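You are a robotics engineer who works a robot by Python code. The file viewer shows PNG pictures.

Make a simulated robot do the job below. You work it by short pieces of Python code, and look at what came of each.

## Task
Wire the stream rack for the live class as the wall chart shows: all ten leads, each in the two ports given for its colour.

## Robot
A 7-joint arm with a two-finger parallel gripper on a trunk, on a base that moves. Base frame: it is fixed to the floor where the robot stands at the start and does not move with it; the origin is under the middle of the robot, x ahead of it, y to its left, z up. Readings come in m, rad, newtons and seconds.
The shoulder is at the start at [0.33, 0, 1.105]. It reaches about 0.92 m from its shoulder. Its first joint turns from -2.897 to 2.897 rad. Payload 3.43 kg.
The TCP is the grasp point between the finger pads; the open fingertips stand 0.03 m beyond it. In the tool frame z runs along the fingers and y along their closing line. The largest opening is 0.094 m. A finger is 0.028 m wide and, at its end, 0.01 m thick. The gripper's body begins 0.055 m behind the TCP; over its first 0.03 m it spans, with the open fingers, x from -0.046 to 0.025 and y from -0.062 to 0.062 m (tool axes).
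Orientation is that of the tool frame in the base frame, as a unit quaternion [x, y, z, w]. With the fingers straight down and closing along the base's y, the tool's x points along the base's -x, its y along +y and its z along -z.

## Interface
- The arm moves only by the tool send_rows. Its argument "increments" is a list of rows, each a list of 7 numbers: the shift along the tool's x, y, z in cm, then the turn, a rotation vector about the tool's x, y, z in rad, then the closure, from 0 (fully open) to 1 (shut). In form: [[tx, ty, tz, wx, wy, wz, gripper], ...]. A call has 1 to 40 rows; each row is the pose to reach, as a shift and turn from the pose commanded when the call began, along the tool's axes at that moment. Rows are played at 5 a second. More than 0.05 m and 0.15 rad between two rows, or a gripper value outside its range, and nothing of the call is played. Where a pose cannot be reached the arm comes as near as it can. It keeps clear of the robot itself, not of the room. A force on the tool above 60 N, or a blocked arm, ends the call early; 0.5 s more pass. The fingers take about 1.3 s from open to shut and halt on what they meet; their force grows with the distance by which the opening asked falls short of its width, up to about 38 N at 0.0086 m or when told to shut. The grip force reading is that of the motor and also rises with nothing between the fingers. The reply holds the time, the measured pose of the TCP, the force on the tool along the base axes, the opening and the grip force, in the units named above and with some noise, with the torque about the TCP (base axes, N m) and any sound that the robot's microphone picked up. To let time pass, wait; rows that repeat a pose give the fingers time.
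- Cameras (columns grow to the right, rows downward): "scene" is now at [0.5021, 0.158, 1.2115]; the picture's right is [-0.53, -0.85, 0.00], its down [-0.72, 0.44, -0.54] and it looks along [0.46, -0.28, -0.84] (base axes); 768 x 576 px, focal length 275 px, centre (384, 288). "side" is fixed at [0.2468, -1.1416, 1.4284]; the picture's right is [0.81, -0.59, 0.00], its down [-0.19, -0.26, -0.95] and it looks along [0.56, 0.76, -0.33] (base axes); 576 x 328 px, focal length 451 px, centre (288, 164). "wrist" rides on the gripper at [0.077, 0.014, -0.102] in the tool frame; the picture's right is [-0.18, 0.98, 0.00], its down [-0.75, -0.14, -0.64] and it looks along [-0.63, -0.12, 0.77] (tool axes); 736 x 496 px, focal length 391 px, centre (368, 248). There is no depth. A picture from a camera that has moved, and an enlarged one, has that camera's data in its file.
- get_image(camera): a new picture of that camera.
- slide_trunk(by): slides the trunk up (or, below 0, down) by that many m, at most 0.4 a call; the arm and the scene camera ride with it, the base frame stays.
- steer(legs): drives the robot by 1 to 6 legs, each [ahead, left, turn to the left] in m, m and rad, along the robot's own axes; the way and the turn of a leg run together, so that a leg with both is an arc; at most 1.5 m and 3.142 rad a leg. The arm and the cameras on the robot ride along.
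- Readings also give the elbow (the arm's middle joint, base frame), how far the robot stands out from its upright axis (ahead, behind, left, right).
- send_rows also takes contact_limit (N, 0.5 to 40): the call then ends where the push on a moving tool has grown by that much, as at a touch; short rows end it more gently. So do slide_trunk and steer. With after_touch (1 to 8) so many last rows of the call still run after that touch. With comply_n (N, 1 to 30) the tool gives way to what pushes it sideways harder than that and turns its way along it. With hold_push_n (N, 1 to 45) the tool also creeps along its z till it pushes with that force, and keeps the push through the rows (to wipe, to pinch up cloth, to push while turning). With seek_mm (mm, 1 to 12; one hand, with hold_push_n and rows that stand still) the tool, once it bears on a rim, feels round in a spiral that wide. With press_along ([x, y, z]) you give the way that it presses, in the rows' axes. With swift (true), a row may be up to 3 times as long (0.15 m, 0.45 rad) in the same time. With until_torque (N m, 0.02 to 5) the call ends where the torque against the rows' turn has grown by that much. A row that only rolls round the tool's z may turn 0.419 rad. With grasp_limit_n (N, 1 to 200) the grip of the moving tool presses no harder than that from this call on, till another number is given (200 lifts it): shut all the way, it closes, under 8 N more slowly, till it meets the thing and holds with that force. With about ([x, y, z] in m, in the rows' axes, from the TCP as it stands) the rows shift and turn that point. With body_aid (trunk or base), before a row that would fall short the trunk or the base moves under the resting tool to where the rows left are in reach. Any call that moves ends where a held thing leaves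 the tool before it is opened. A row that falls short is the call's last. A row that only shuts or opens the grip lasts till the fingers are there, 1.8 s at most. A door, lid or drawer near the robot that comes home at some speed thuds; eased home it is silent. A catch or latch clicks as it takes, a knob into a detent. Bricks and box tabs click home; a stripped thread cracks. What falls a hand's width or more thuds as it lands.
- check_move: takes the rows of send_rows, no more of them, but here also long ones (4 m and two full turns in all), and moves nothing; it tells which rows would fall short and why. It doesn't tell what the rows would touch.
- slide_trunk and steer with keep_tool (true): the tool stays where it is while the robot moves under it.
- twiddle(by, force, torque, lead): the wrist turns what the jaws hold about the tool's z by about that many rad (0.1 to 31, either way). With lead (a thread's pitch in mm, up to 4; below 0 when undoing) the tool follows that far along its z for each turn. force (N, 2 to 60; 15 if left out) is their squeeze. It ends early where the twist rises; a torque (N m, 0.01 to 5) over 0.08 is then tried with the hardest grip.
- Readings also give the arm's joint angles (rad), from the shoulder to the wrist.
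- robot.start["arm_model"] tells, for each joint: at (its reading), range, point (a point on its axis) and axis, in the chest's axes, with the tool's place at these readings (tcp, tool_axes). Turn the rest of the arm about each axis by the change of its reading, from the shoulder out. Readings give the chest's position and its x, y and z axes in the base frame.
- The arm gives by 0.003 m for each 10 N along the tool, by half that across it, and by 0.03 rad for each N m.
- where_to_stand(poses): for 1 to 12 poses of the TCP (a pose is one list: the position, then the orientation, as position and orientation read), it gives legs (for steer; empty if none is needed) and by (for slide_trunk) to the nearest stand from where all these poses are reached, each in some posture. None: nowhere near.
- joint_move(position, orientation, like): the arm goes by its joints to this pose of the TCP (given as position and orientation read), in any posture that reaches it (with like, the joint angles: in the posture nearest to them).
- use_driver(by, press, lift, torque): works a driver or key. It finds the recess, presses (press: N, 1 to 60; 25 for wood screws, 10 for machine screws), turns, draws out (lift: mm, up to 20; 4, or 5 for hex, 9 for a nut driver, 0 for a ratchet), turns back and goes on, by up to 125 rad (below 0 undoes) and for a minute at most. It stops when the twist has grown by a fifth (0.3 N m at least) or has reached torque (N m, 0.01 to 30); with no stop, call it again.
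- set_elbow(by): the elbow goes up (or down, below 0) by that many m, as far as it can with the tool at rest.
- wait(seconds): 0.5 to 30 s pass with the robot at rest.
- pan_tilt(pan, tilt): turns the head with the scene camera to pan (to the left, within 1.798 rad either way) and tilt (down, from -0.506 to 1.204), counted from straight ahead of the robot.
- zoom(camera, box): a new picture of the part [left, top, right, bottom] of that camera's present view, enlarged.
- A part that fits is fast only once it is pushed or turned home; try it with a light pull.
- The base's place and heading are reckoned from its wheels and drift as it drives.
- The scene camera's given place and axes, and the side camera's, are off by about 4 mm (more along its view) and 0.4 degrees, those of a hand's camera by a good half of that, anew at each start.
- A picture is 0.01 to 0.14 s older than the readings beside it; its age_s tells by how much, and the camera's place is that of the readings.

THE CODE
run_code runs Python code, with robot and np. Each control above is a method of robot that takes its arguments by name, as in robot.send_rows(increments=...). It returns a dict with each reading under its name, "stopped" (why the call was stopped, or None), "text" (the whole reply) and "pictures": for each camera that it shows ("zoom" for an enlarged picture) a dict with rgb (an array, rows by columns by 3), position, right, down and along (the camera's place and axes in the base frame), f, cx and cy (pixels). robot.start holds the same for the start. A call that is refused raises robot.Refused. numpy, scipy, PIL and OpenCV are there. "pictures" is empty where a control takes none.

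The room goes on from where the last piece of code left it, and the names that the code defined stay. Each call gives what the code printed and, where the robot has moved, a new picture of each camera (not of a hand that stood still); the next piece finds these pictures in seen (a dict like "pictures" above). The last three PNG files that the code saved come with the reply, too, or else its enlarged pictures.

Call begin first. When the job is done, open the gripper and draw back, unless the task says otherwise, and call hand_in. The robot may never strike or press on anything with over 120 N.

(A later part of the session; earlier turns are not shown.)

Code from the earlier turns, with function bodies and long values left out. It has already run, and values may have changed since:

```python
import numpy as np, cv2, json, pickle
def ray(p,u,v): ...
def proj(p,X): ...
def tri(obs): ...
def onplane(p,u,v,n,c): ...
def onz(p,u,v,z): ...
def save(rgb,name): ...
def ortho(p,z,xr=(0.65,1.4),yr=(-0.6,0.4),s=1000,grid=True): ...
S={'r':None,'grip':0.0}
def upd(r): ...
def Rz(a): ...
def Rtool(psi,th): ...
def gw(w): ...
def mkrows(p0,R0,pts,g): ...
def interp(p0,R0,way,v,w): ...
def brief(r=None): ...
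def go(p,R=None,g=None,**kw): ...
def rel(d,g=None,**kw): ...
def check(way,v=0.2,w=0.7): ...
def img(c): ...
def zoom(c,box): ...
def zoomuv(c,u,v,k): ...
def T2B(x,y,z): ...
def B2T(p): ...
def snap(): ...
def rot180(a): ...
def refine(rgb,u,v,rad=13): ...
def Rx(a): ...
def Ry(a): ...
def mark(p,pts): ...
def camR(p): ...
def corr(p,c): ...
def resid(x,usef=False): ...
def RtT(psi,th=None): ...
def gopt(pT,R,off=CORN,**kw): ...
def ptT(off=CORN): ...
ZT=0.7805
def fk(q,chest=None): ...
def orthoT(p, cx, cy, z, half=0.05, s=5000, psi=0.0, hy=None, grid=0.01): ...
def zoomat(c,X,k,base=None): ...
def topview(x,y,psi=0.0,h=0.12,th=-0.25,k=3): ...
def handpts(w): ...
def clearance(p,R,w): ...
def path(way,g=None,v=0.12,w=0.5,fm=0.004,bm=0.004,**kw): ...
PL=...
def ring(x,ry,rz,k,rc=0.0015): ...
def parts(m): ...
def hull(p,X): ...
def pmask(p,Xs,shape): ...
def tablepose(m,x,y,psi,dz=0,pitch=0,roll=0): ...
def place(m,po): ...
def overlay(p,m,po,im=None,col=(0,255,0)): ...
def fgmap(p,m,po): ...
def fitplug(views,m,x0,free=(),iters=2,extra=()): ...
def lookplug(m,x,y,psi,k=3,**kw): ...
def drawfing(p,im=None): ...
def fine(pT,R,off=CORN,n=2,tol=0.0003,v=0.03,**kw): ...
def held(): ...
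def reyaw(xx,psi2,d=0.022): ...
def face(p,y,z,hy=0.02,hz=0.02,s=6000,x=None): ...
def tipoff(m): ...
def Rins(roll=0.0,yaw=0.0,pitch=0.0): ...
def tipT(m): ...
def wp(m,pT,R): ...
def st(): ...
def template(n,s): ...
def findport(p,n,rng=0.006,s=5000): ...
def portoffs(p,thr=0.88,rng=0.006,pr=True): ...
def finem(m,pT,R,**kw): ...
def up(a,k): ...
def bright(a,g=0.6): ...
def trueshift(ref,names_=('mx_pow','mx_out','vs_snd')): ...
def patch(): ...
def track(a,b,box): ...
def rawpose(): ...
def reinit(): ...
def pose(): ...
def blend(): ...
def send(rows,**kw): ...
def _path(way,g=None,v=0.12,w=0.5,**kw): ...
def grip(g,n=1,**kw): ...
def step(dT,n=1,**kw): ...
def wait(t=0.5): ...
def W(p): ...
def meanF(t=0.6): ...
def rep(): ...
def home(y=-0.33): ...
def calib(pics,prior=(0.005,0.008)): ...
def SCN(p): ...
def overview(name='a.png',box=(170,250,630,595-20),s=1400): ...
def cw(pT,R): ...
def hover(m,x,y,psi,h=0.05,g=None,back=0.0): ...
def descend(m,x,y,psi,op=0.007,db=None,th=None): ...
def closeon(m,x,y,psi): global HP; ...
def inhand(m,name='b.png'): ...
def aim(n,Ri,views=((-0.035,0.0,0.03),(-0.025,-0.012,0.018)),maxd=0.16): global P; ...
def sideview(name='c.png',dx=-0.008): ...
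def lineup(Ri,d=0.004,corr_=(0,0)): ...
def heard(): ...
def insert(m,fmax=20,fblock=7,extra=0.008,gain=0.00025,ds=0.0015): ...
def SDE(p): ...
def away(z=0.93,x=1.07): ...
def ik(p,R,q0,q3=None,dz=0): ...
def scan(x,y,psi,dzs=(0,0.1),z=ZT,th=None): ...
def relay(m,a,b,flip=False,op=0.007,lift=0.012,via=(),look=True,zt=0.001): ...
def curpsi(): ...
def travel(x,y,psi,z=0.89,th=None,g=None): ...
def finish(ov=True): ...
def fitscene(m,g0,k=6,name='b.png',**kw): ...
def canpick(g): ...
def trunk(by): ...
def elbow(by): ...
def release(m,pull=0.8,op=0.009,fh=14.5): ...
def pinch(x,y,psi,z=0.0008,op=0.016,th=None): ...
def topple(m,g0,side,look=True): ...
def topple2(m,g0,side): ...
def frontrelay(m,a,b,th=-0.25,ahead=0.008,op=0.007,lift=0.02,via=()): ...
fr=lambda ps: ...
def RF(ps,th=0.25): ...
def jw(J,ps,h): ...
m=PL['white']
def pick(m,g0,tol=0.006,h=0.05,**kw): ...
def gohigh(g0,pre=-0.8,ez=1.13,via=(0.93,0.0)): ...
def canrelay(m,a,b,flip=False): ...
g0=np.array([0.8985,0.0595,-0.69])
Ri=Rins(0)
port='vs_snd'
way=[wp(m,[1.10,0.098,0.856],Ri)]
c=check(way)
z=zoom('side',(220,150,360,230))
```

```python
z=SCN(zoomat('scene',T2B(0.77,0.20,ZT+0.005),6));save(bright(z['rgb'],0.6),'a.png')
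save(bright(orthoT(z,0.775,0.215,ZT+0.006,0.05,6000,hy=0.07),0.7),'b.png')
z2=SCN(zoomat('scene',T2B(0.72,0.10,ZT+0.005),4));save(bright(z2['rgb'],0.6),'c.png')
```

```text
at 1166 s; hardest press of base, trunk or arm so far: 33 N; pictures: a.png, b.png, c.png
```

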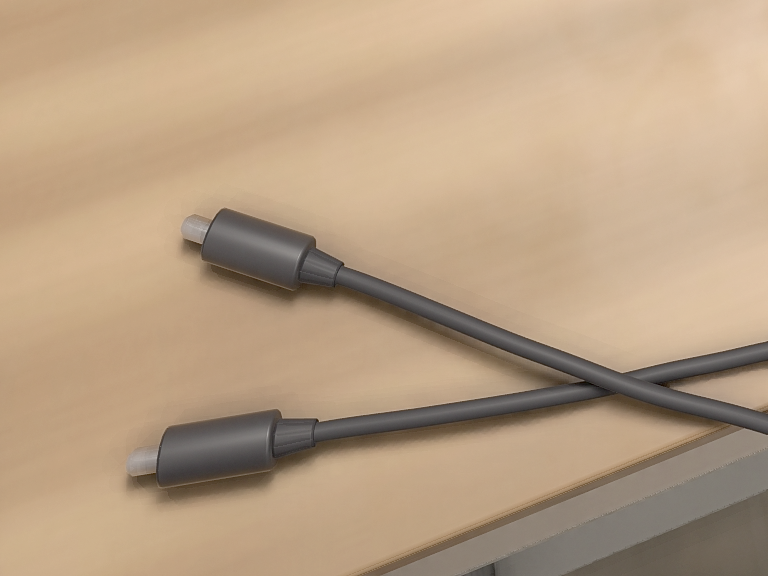

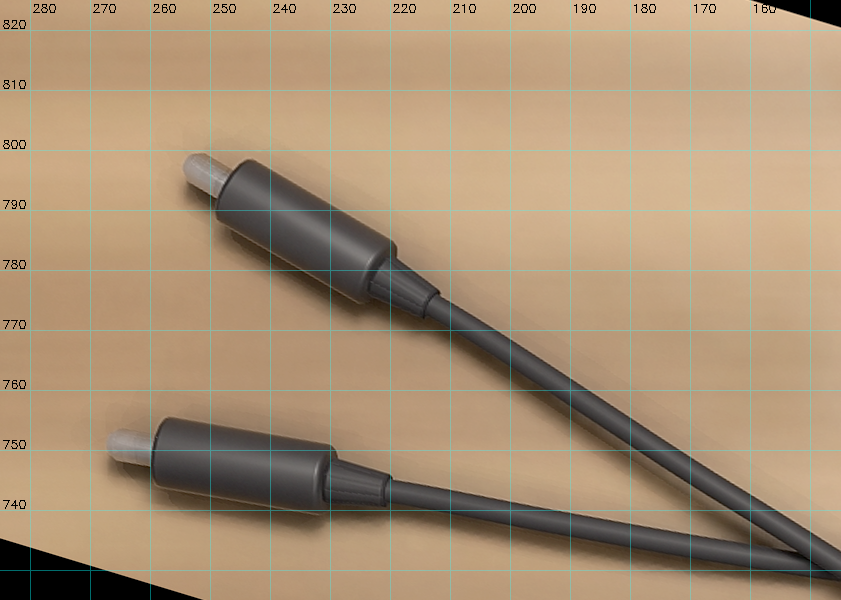

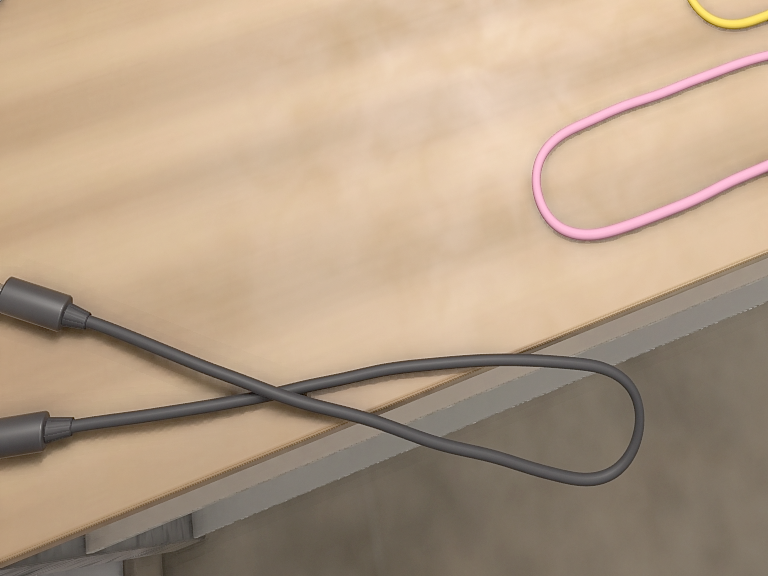

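```python
PL['black']=dict(k='cyl',L=0.029,w=0.012,t=0.012,tl=0.009,tw=0.0055,tt=0.0055);m=PL['black']
g0=fitscene(m,np.array([0.7935,0.2455,1.06]),name='c.png')
travel(0.92,0.0,0.4,z=0.92,g=gw(0.04));travel(*g0);print(canpick(g0),B2T(S['r']['elbow']))
hover(m,*g0);xx,z=lookplug(m,*g0);save(bright(orthoT(z,0.785,0.24,ZT+0.006,0.04,7000,hy=0.05),0.7),'b.png')
```

```text
scene fit [0.794  0.2464 1.0362]
every row is in reach [ 0.8361 -0.1733  1.114 ]
plug [0.7911 0.2379 1.0101]
at 1173 s; hardest press of base, trunk or arm so far: 33 N; pictures: scene, wrist, side, c.png, a.png, b.png
```

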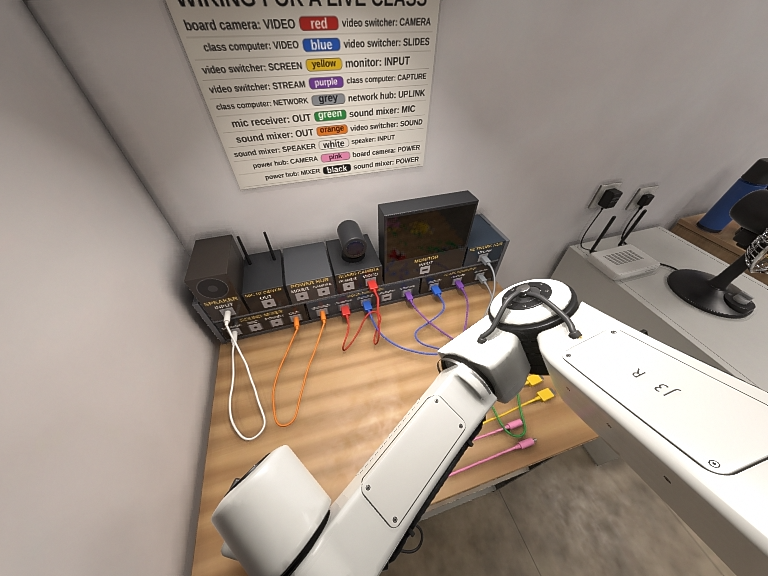

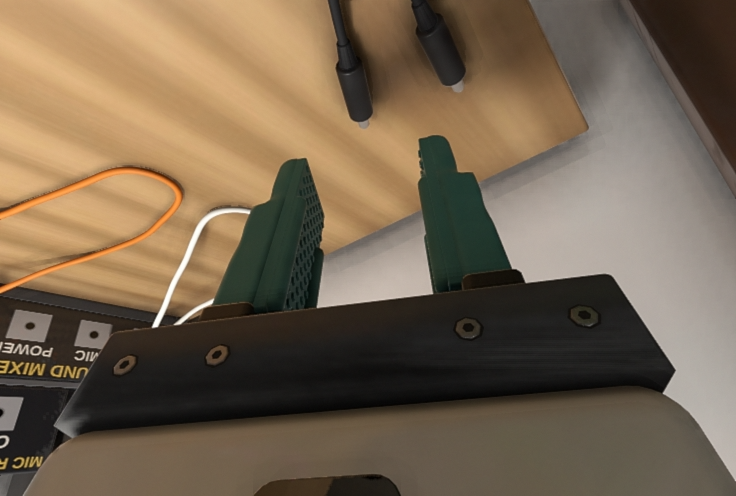

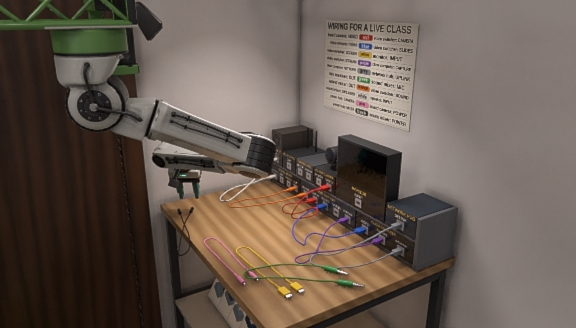

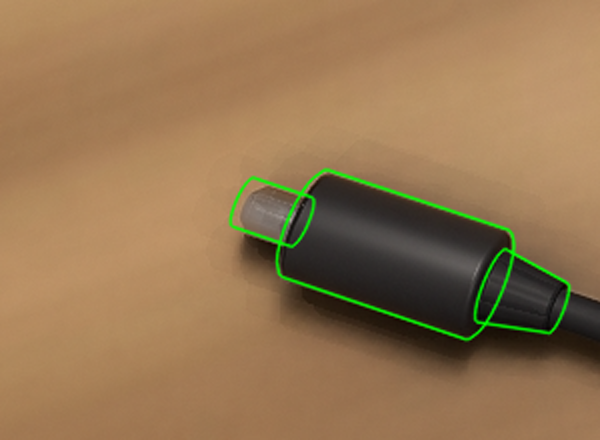

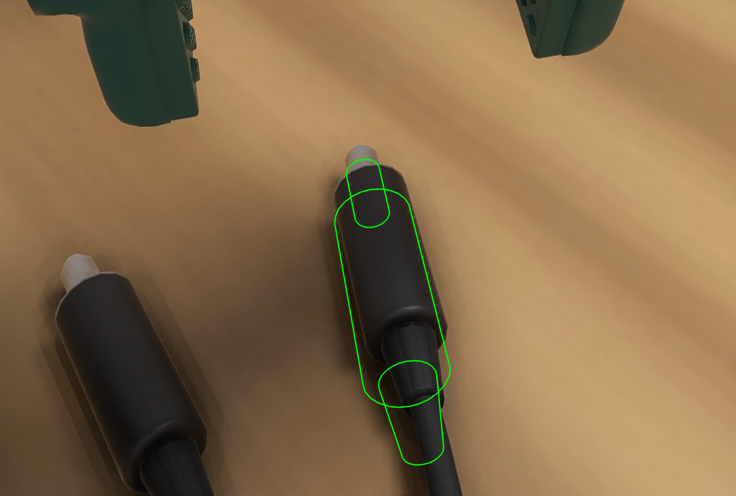

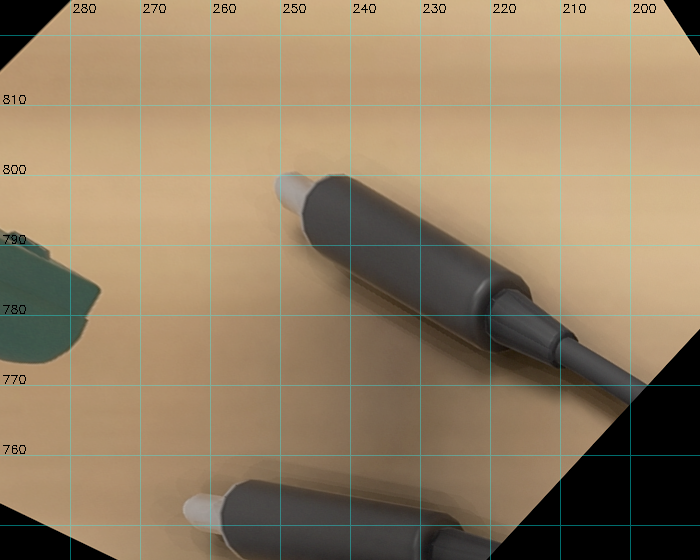

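```python
xx=np.array([0.7950,0.2425,1.035])
save(rot180(bright(overlay(z,m,tablepose(m,*xx)),0.6)),'a.png')
x2,(mm,po)=fitplug([z],m,xx,iters=1);print(x2);save(rot180(bright(overlay(z,mm,po),0.6)),'b.png')
```

```text
[0.7947 0.243  1.0401]
at 1173 s; hardest press of base, trunk or arm so far: 33 N; pictures: a.png, b.png
```

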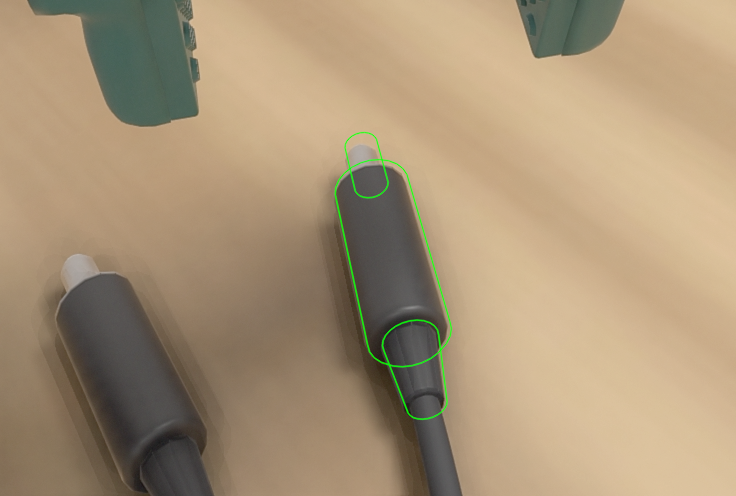

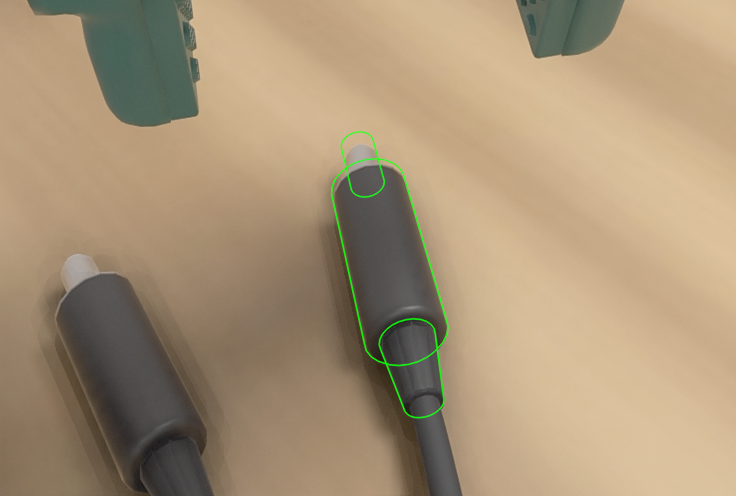

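```python
m['L']=0.027;m['w']=m['t']=0.0115
xx=np.array([0.7941,0.2419,1.04]);save(rot180(bright(overlay(z,m,tablepose(m,*xx)),0.6)),'a.png')
descend(m,*xx,db=0.027);closeon(m,*xx);step([0,0,0.02],4);wait();inhand(m)
```

```text
touch [-0.  -0.  -0.4] [0.4, -0.2, 0.8] True
w 0.0109 gf 38.3 F [-0.5, -0.4, -0.3]
in hand [-0.0129  0.      0.0356]
at 1181 s; hardest press of base, trunk or arm so far: 33 N; pictures: scene, wrist, side, a.png, b.png
```

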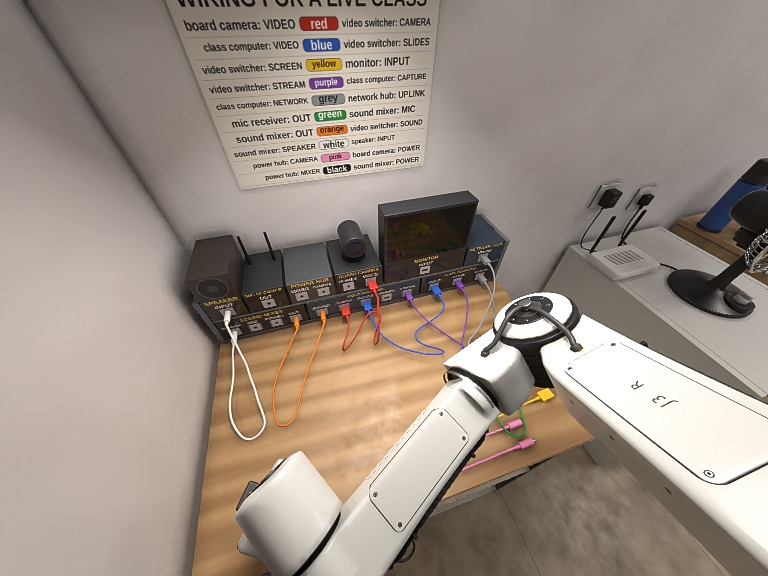

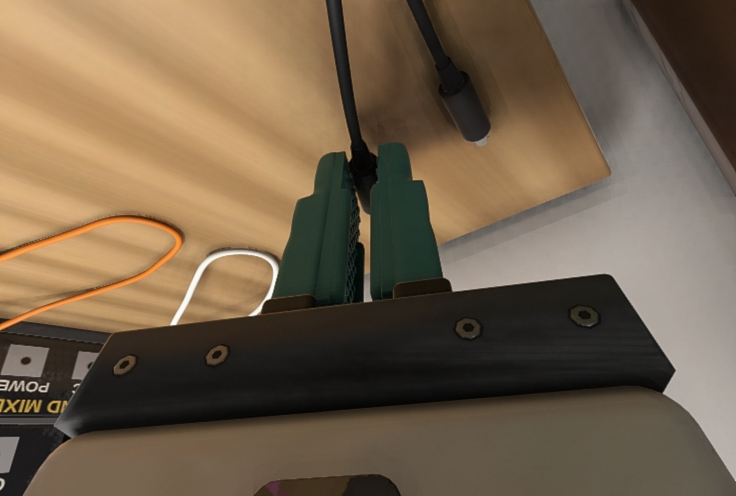

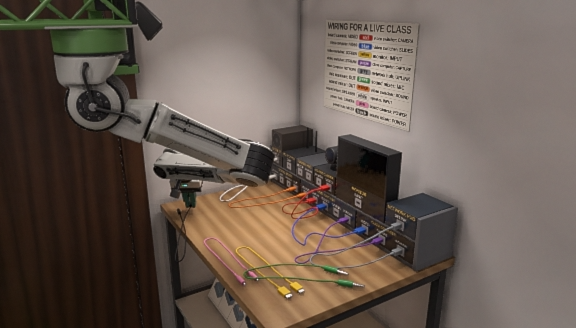

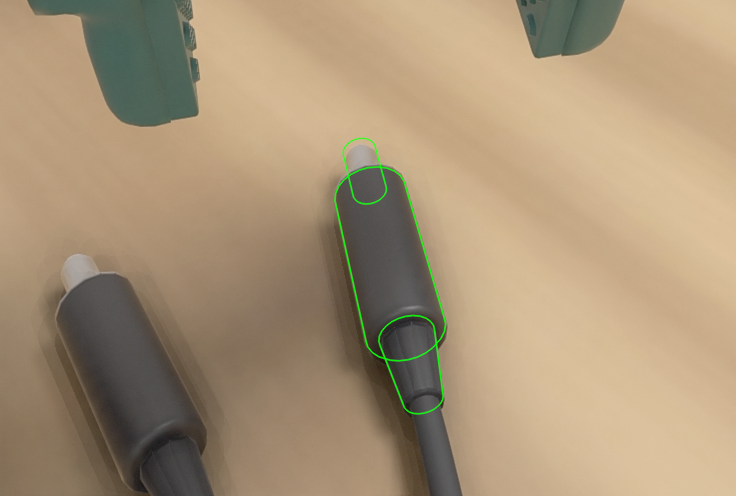

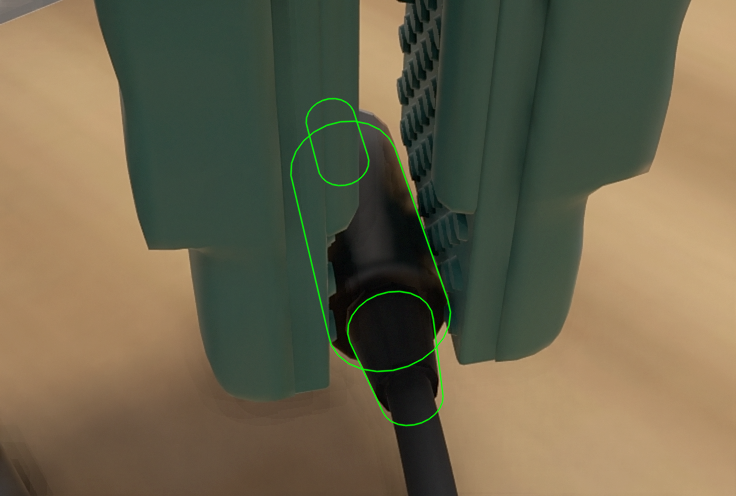

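```python
way=[wp(m,[0.87,0.25,0.815],Rins(0,0.9)),wp(m,[0.95,0.235,0.84],Rins(0,0.6))]
c=check(way);assert 'every' in c,c
path(way,v=0.05);wait();z=zoom('side',(150,165,310,256));save(bright(z['rgb'],0.7),'c.png')
```

```text
at 1185 s; hardest press of base, trunk or arm so far: 33 N; pictures: scene, wrist, side, c.png
```

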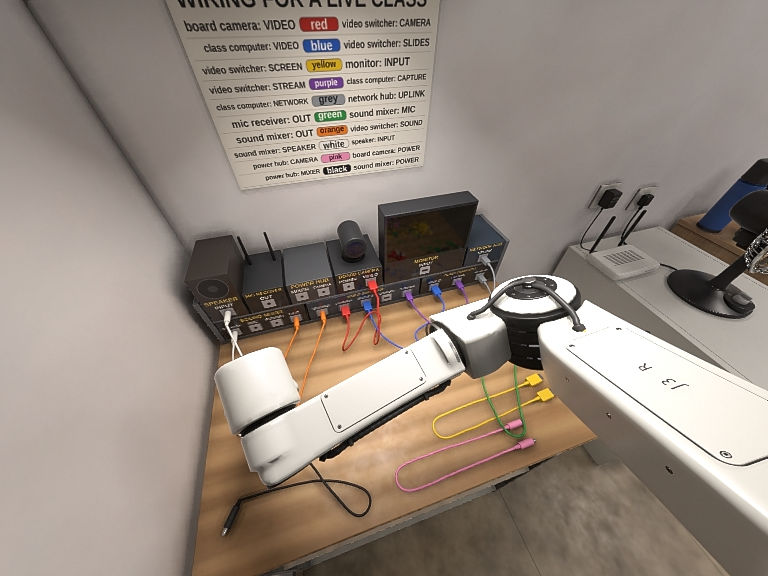

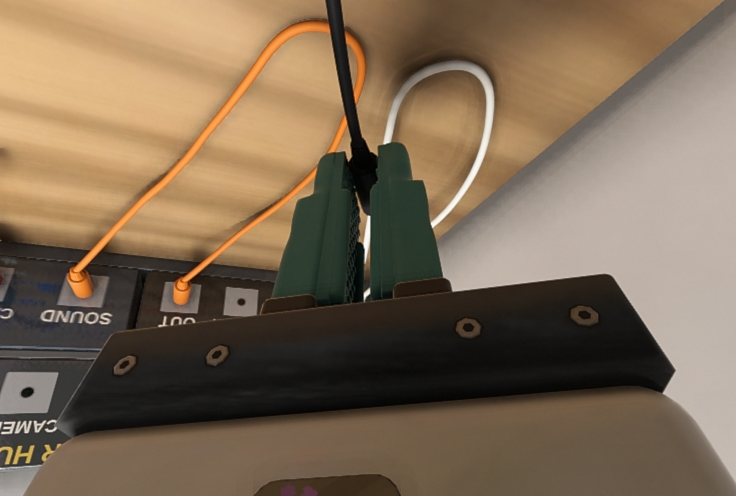

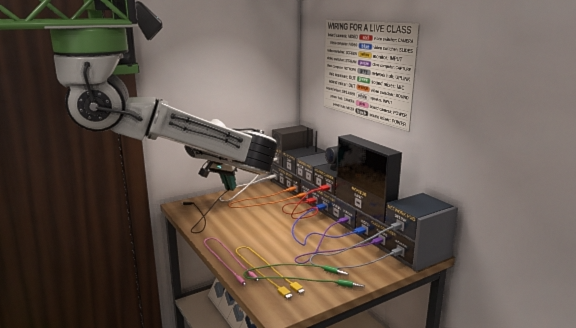

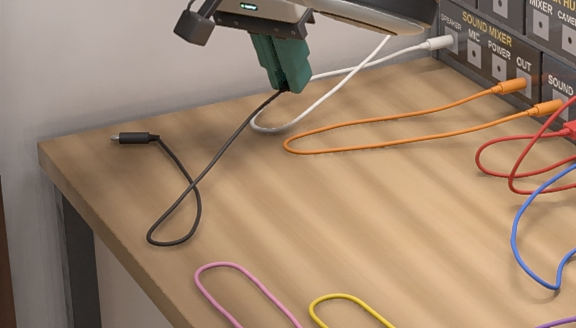

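```python
way=[wp(m,[0.99,0.15,0.85],Rins(0,0.3)),wp(m,[1.04,0.12,0.86],Rins(0,0.1))]
c=check(way);assert 'every' in c,c
path(way,v=0.06);wait();z=zoom('side',(150,165,310,256));save(bright(z['rgb'],0.7),'c.png')
```

```text
at 1189 s; hardest press of base, trunk or arm so far: 33 N; pictures: scene, wrist, side, c.png
```

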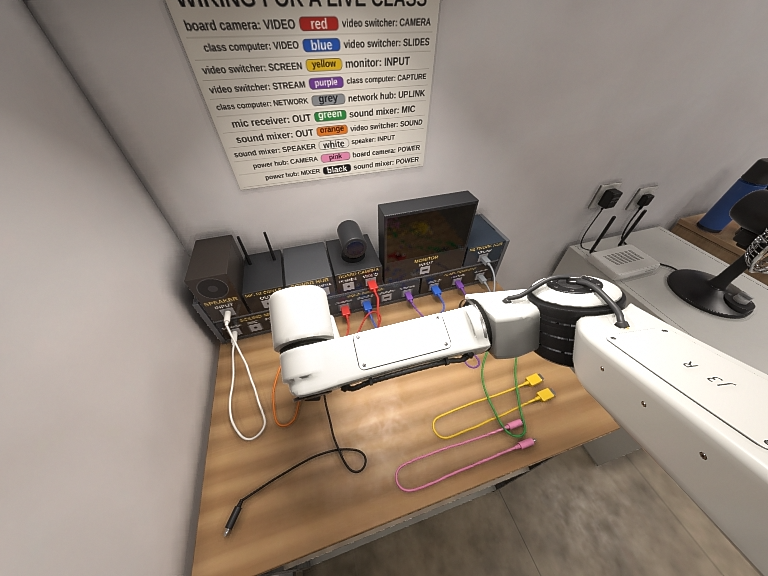

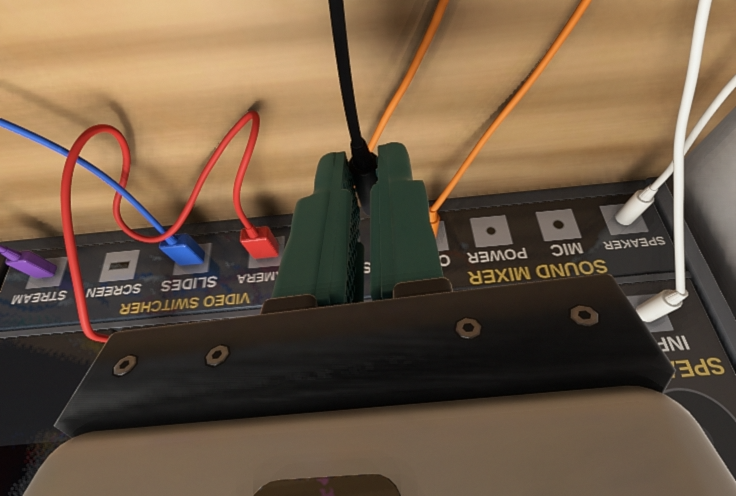

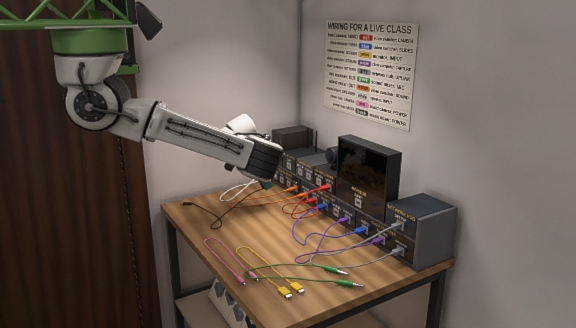

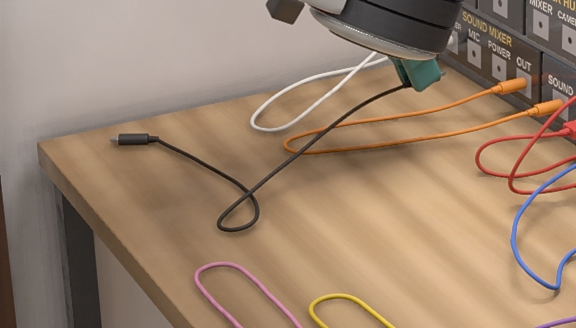

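```python
Ri=Rins(0);port='mx_pow'
way=[wp(m,[1.07,0.18,0.865],Ri),wp(m,[1.10,0.204,0.856],Ri)]
c=check(way);assert 'every' in c,c
path(way,v=0.06);aim(port,Ri,views=((-0.035,0.0,0.03),(-0.025,-0.004,0.018)));lineup(Ri,0.004,(0,0.0));sideview();inhand(m)
```

```text
{'mx_mic': (-1.1, 0.8)}
{'mx_mic': (-0.2, -0.2)}
port offset [-0.2 -0.2]
F0 [ 0.0415 -0.1268 -0.19  ]
at 1198 s; hardest press of base, trunk or arm so far: 33 N; pictures: scene, wrist, side, c.png, b.png
```

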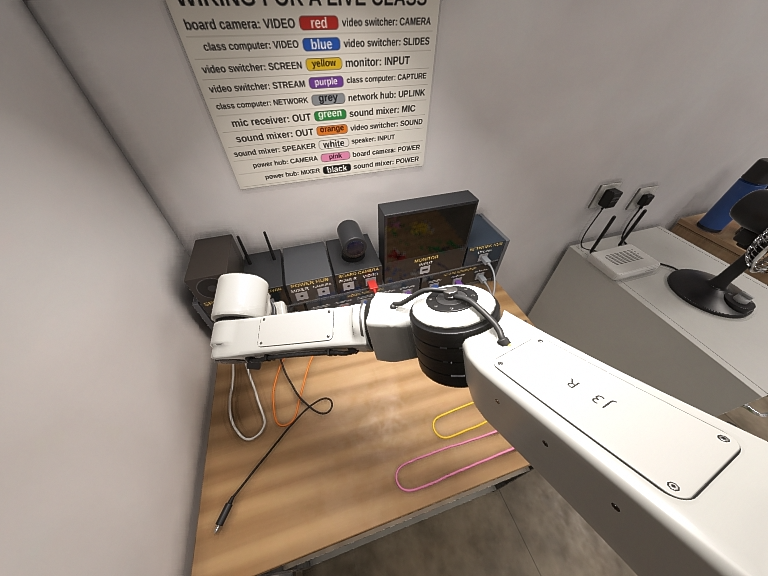

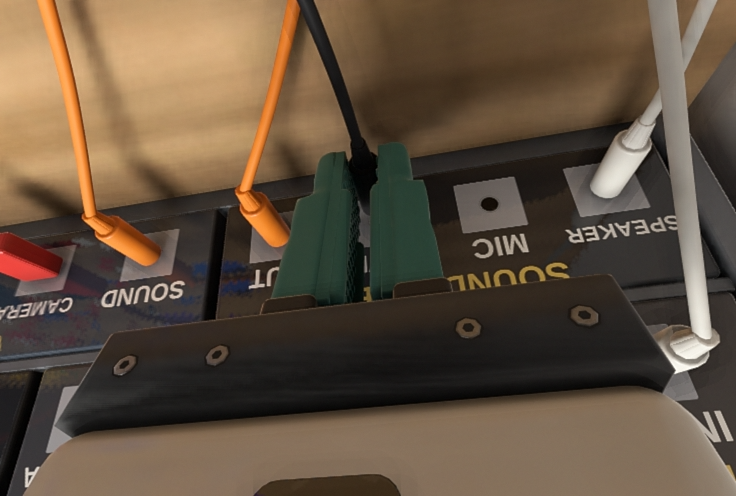

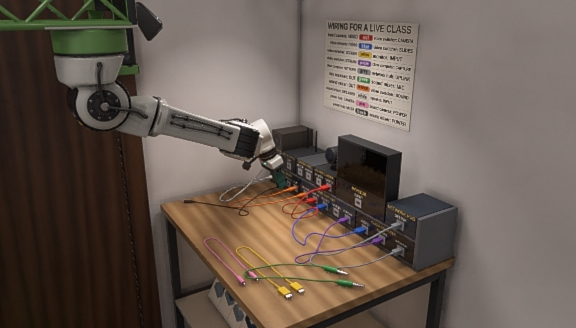

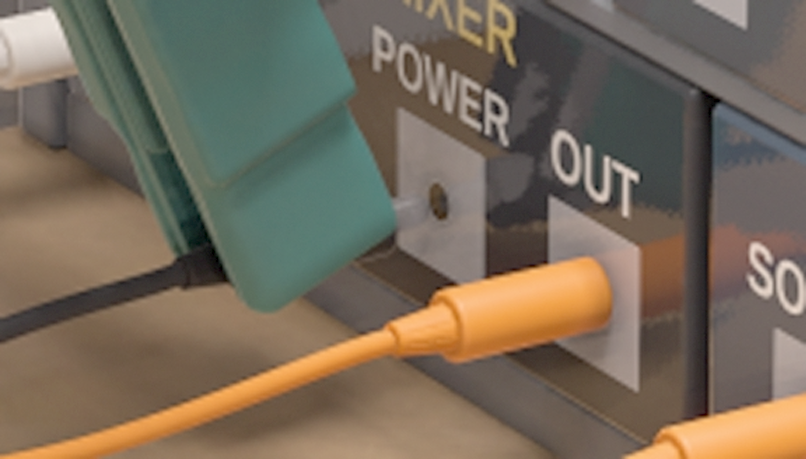

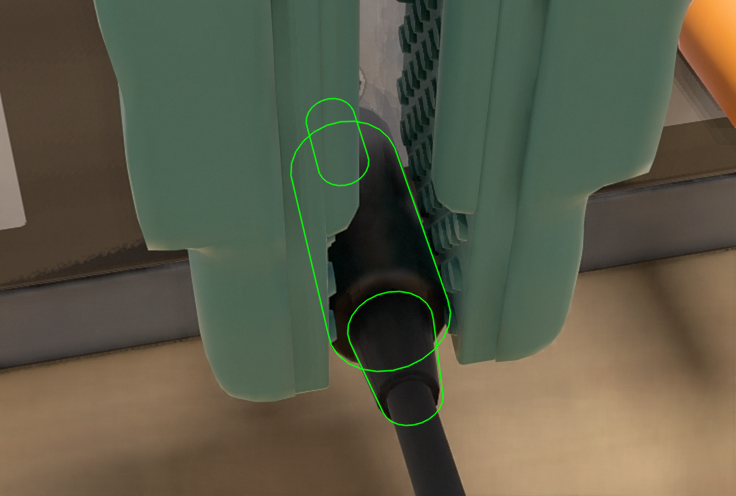

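```python
step([0,-0.0008,0.0006],2);wait();print(finish())
```

```text
[-2.5 -0.8  0.6] [0.2 0.  0. ] 
[-1.  -0.8  0.6] [-1.3 -0.4 -1.2] 
[ 0.5 -0.8  0.3] [-3.5 -0.7  0.8] 
[ 2.  -1.   0.5] [-4.9 -2.1 -0.4] 
[ 3.5 -1.5  0.5] [-6.6 -1.4  1.8] 
[ 5.  -1.8  1. ] [-9.4 -1.  -0.2] 
[ 6.5 -2.1  1. ] [-11.9  -0.9   1.3] 
[ 8.  -2.2  1.1] [-8.9  0.2 -0.7] heard: snap
snap
home [ 9.  -2.2  1.1] [-9.   0.5 -0.5] []
home [10.  -2.2  1.1] [-9.1  1.5 -1. ] []
home [11.  -2.2  1.1] [-9.7  0.9  1.1] []
home [12.  -2.2  1.1] [-16.1  -1.1   2.5] []
pull [ 2.3  2.9 -2.7] at [ 7.  -2.2  1.1] []
True
at 1227 s; hardest press of base, trunk or arm so far: 33 N; pictures: scene, wrist, side, c.png, a.png
```

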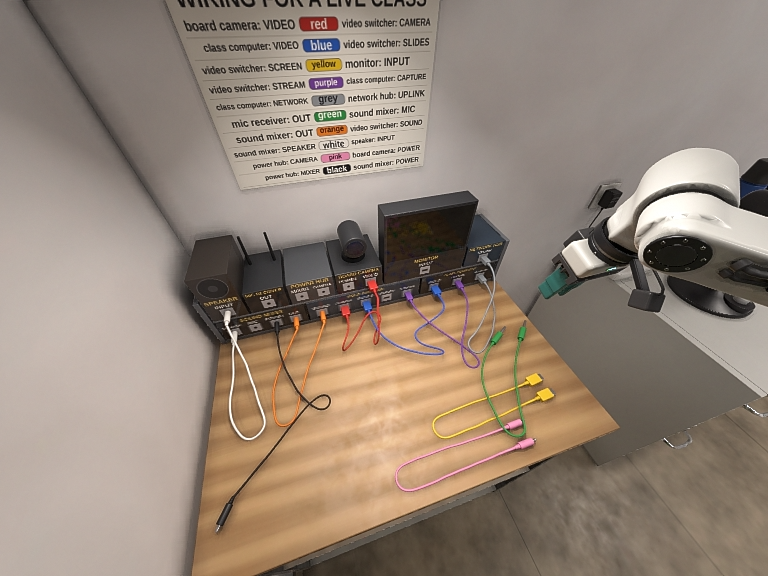

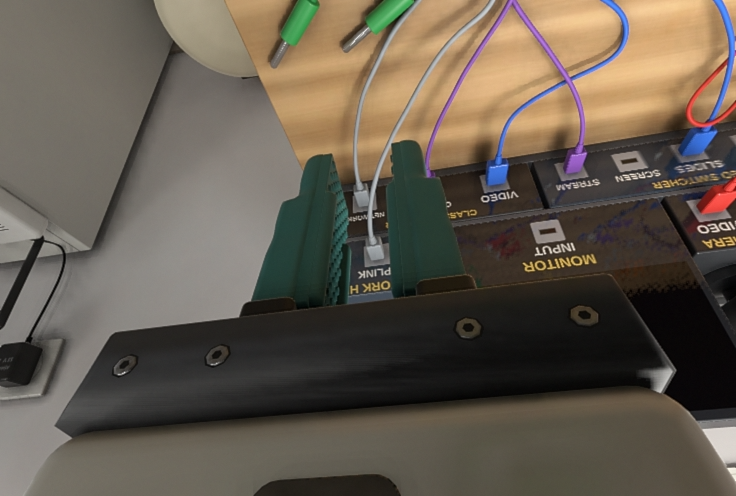

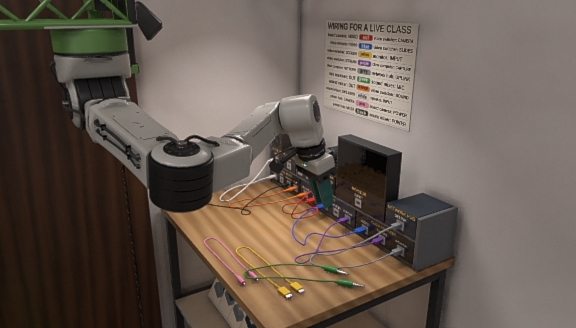

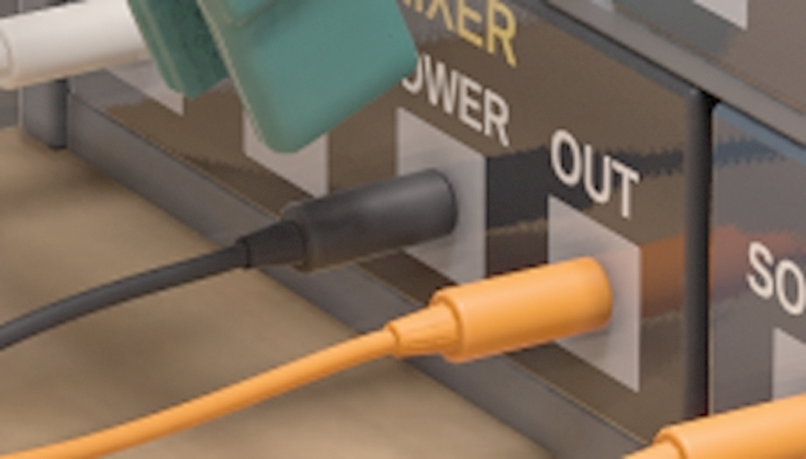

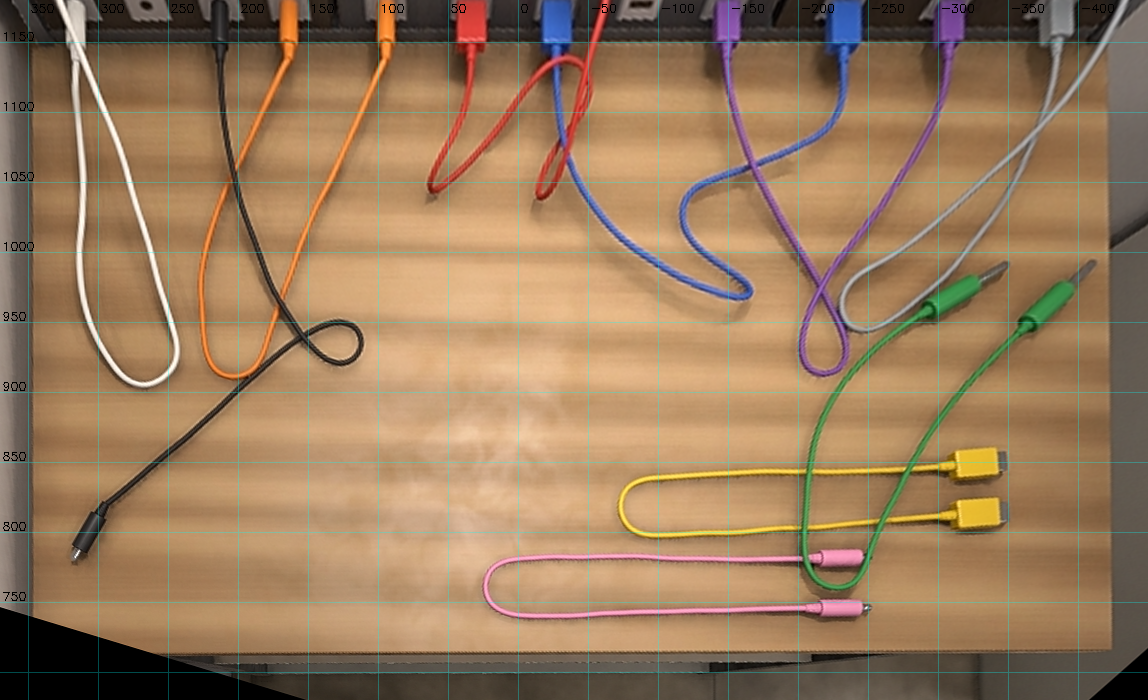

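```python
z=SCN(zoomat('scene',T2B(0.84,0.27,ZT+0.005),6));save(bright(orthoT(z,0.84,0.27,ZT+0.003,0.06,5000,hy=0.07),0.7),'c.png')
travel(0.92,0.0,0.8,z=0.92,g=gw(0.03));travel(0.845,0.262,2.3)
print(np.round(S['r']['joint angles'],2),B2T(S['r']['elbow']))
gopt([0.853,0.252,ZT+0.05],RtT(2.3));wait()
z=zoomat('wrist',T2B(0.845,0.26,ZT),2);save(bright(orthoT(z,0.84,0.27,ZT+0.002,0.06,5000,hy=0.07),0.7),'b.png')
```

```text
[ 0.25  1.34 -1.7   1.88  1.56 -1.21 -0.68] [ 0.8513 -0.1558  1.153 ]
at 1234 s; hardest press of base, trunk or arm so far: 33 N; pictures: scene, wrist, side, c.png, b.png
```

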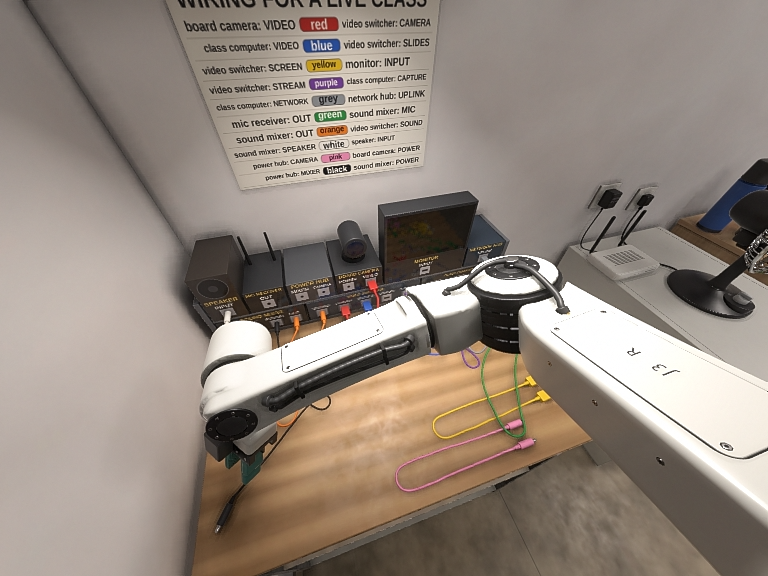

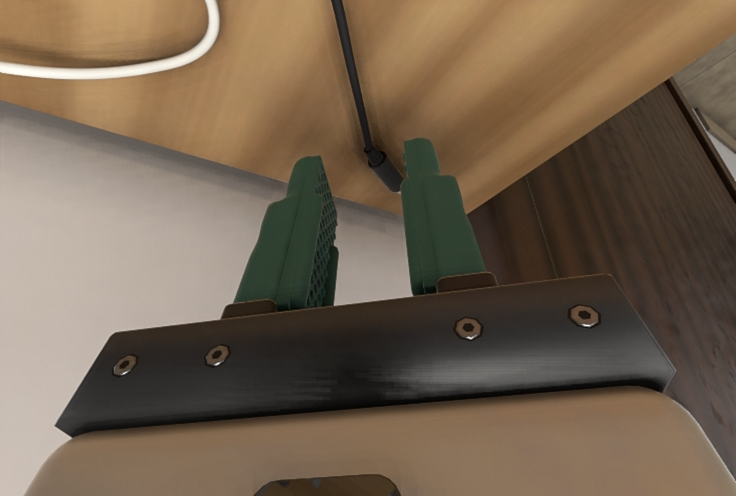

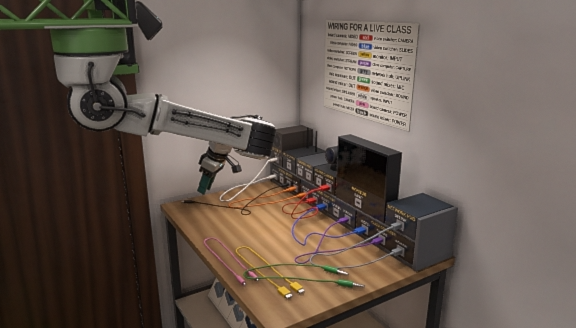

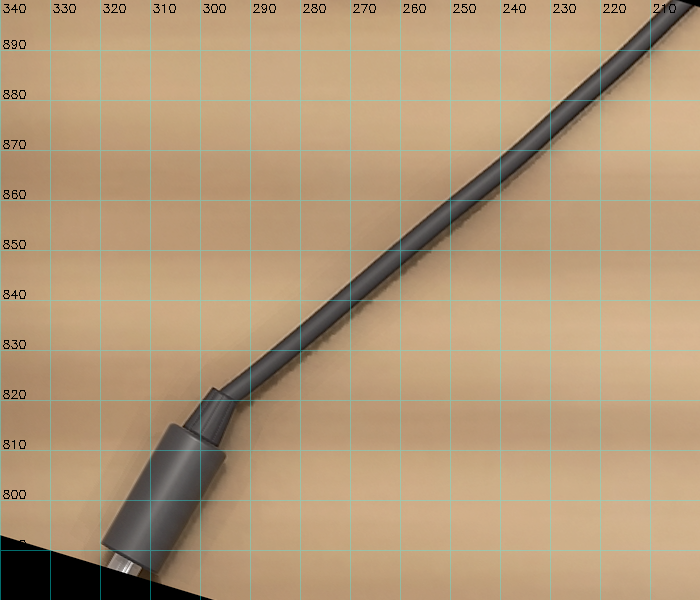

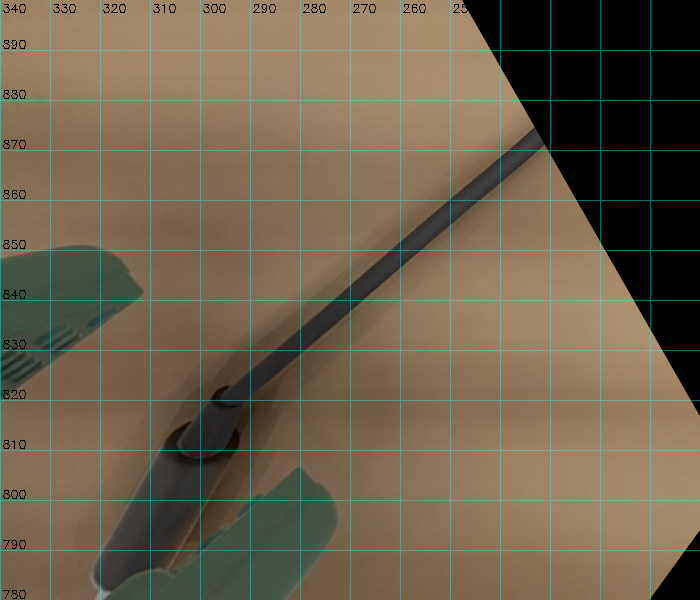

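```python
R=pinch(0.850,0.259,2.28)
way=[cw([0.850,0.259,ZT+0.008],R),cw([0.85,0.20,ZT+0.008],RtT(2.1)),cw([0.84,0.11,ZT+0.008],RtT(1.9))]
path(way,v=0.05,fm=-1);gopt([0.84,0.11,ZT+0.002],RtT(1.9),v=0.02,contact_limit=2,fm=-1);grip(gw(0.02),2)
gopt([0.84,0.11,ZT+0.07],RtT(1.9),fm=-1);wait();home();overview()
```

```text
down 0.0010426697273044905 False
w 0.0023
at 1255 s; hardest press of base, trunk or arm so far: 33 N; pictures: scene, wrist, side, a.png
```

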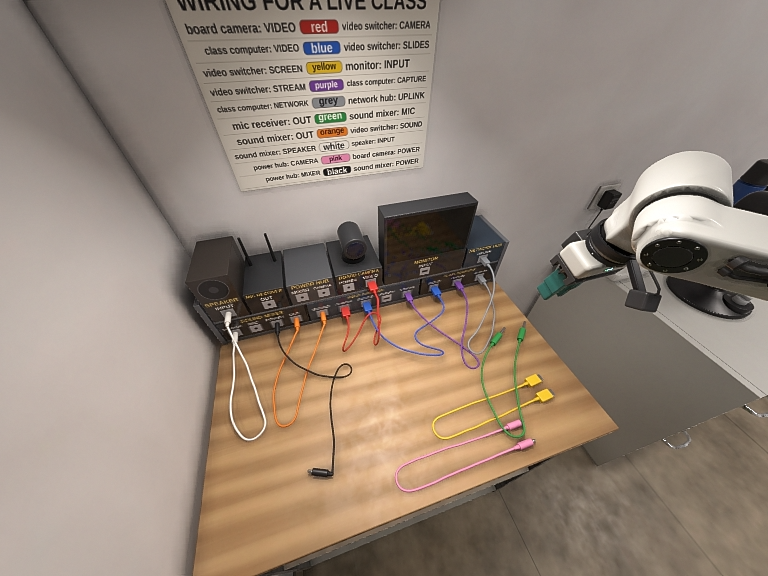

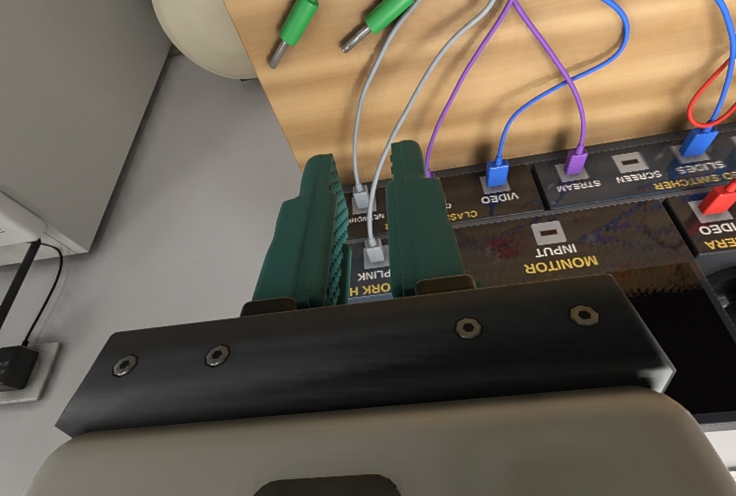

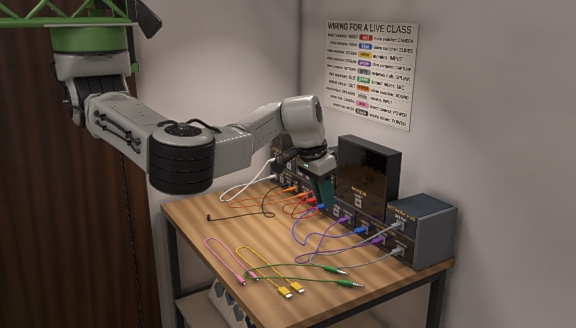

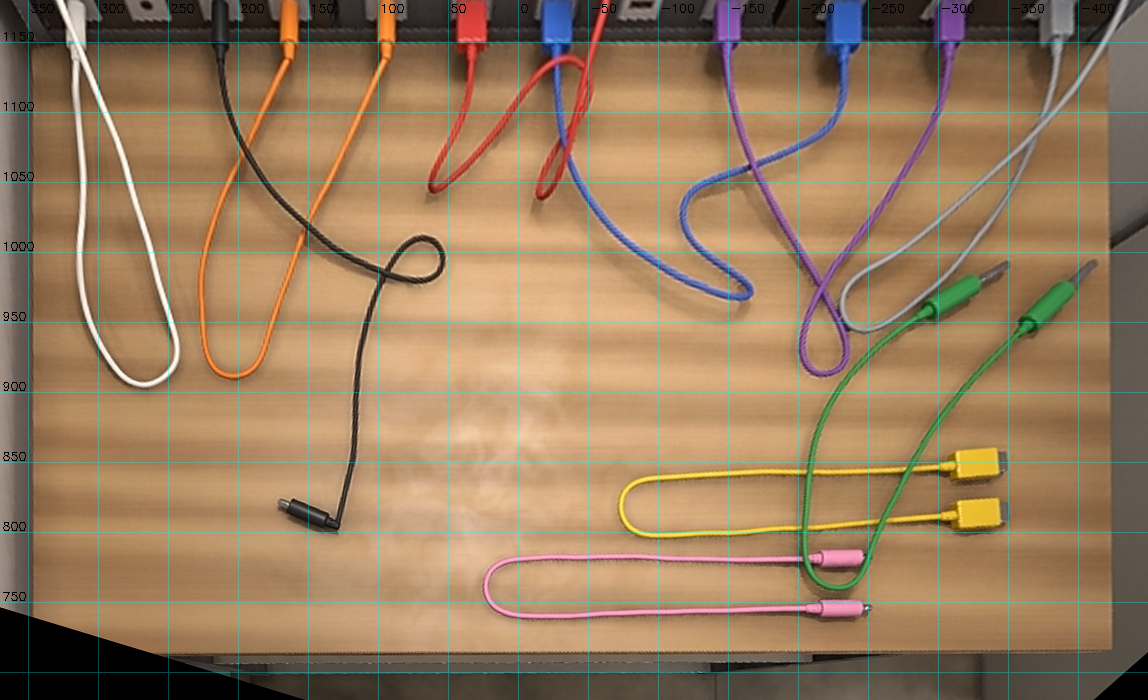

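```python
g0=fitscene(m,np.array([0.819,0.164,1.2]),name='c.png')
travel(0.92,0.0,0.4,z=0.92,g=gw(0.04));travel(*g0);print(canpick(g0),B2T(S['r']['elbow']))
hover(m,*g0);xx,z=lookplug(m,*g0);save(bright(orthoT(z,0.81,0.15,ZT+0.006,0.04,7000,hy=0.05),0.7),'b.png')
```

```text
scene fit [0.8181 0.1624 1.1828]
every row is in reach [ 0.7974 -0.2787  1.1167]
plug [0.8183 0.1593 1.1879]
at 1262 s; hardest press of base, trunk or arm so far: 33 N; pictures: scene, wrist, side, c.png, a.png, b.png
```

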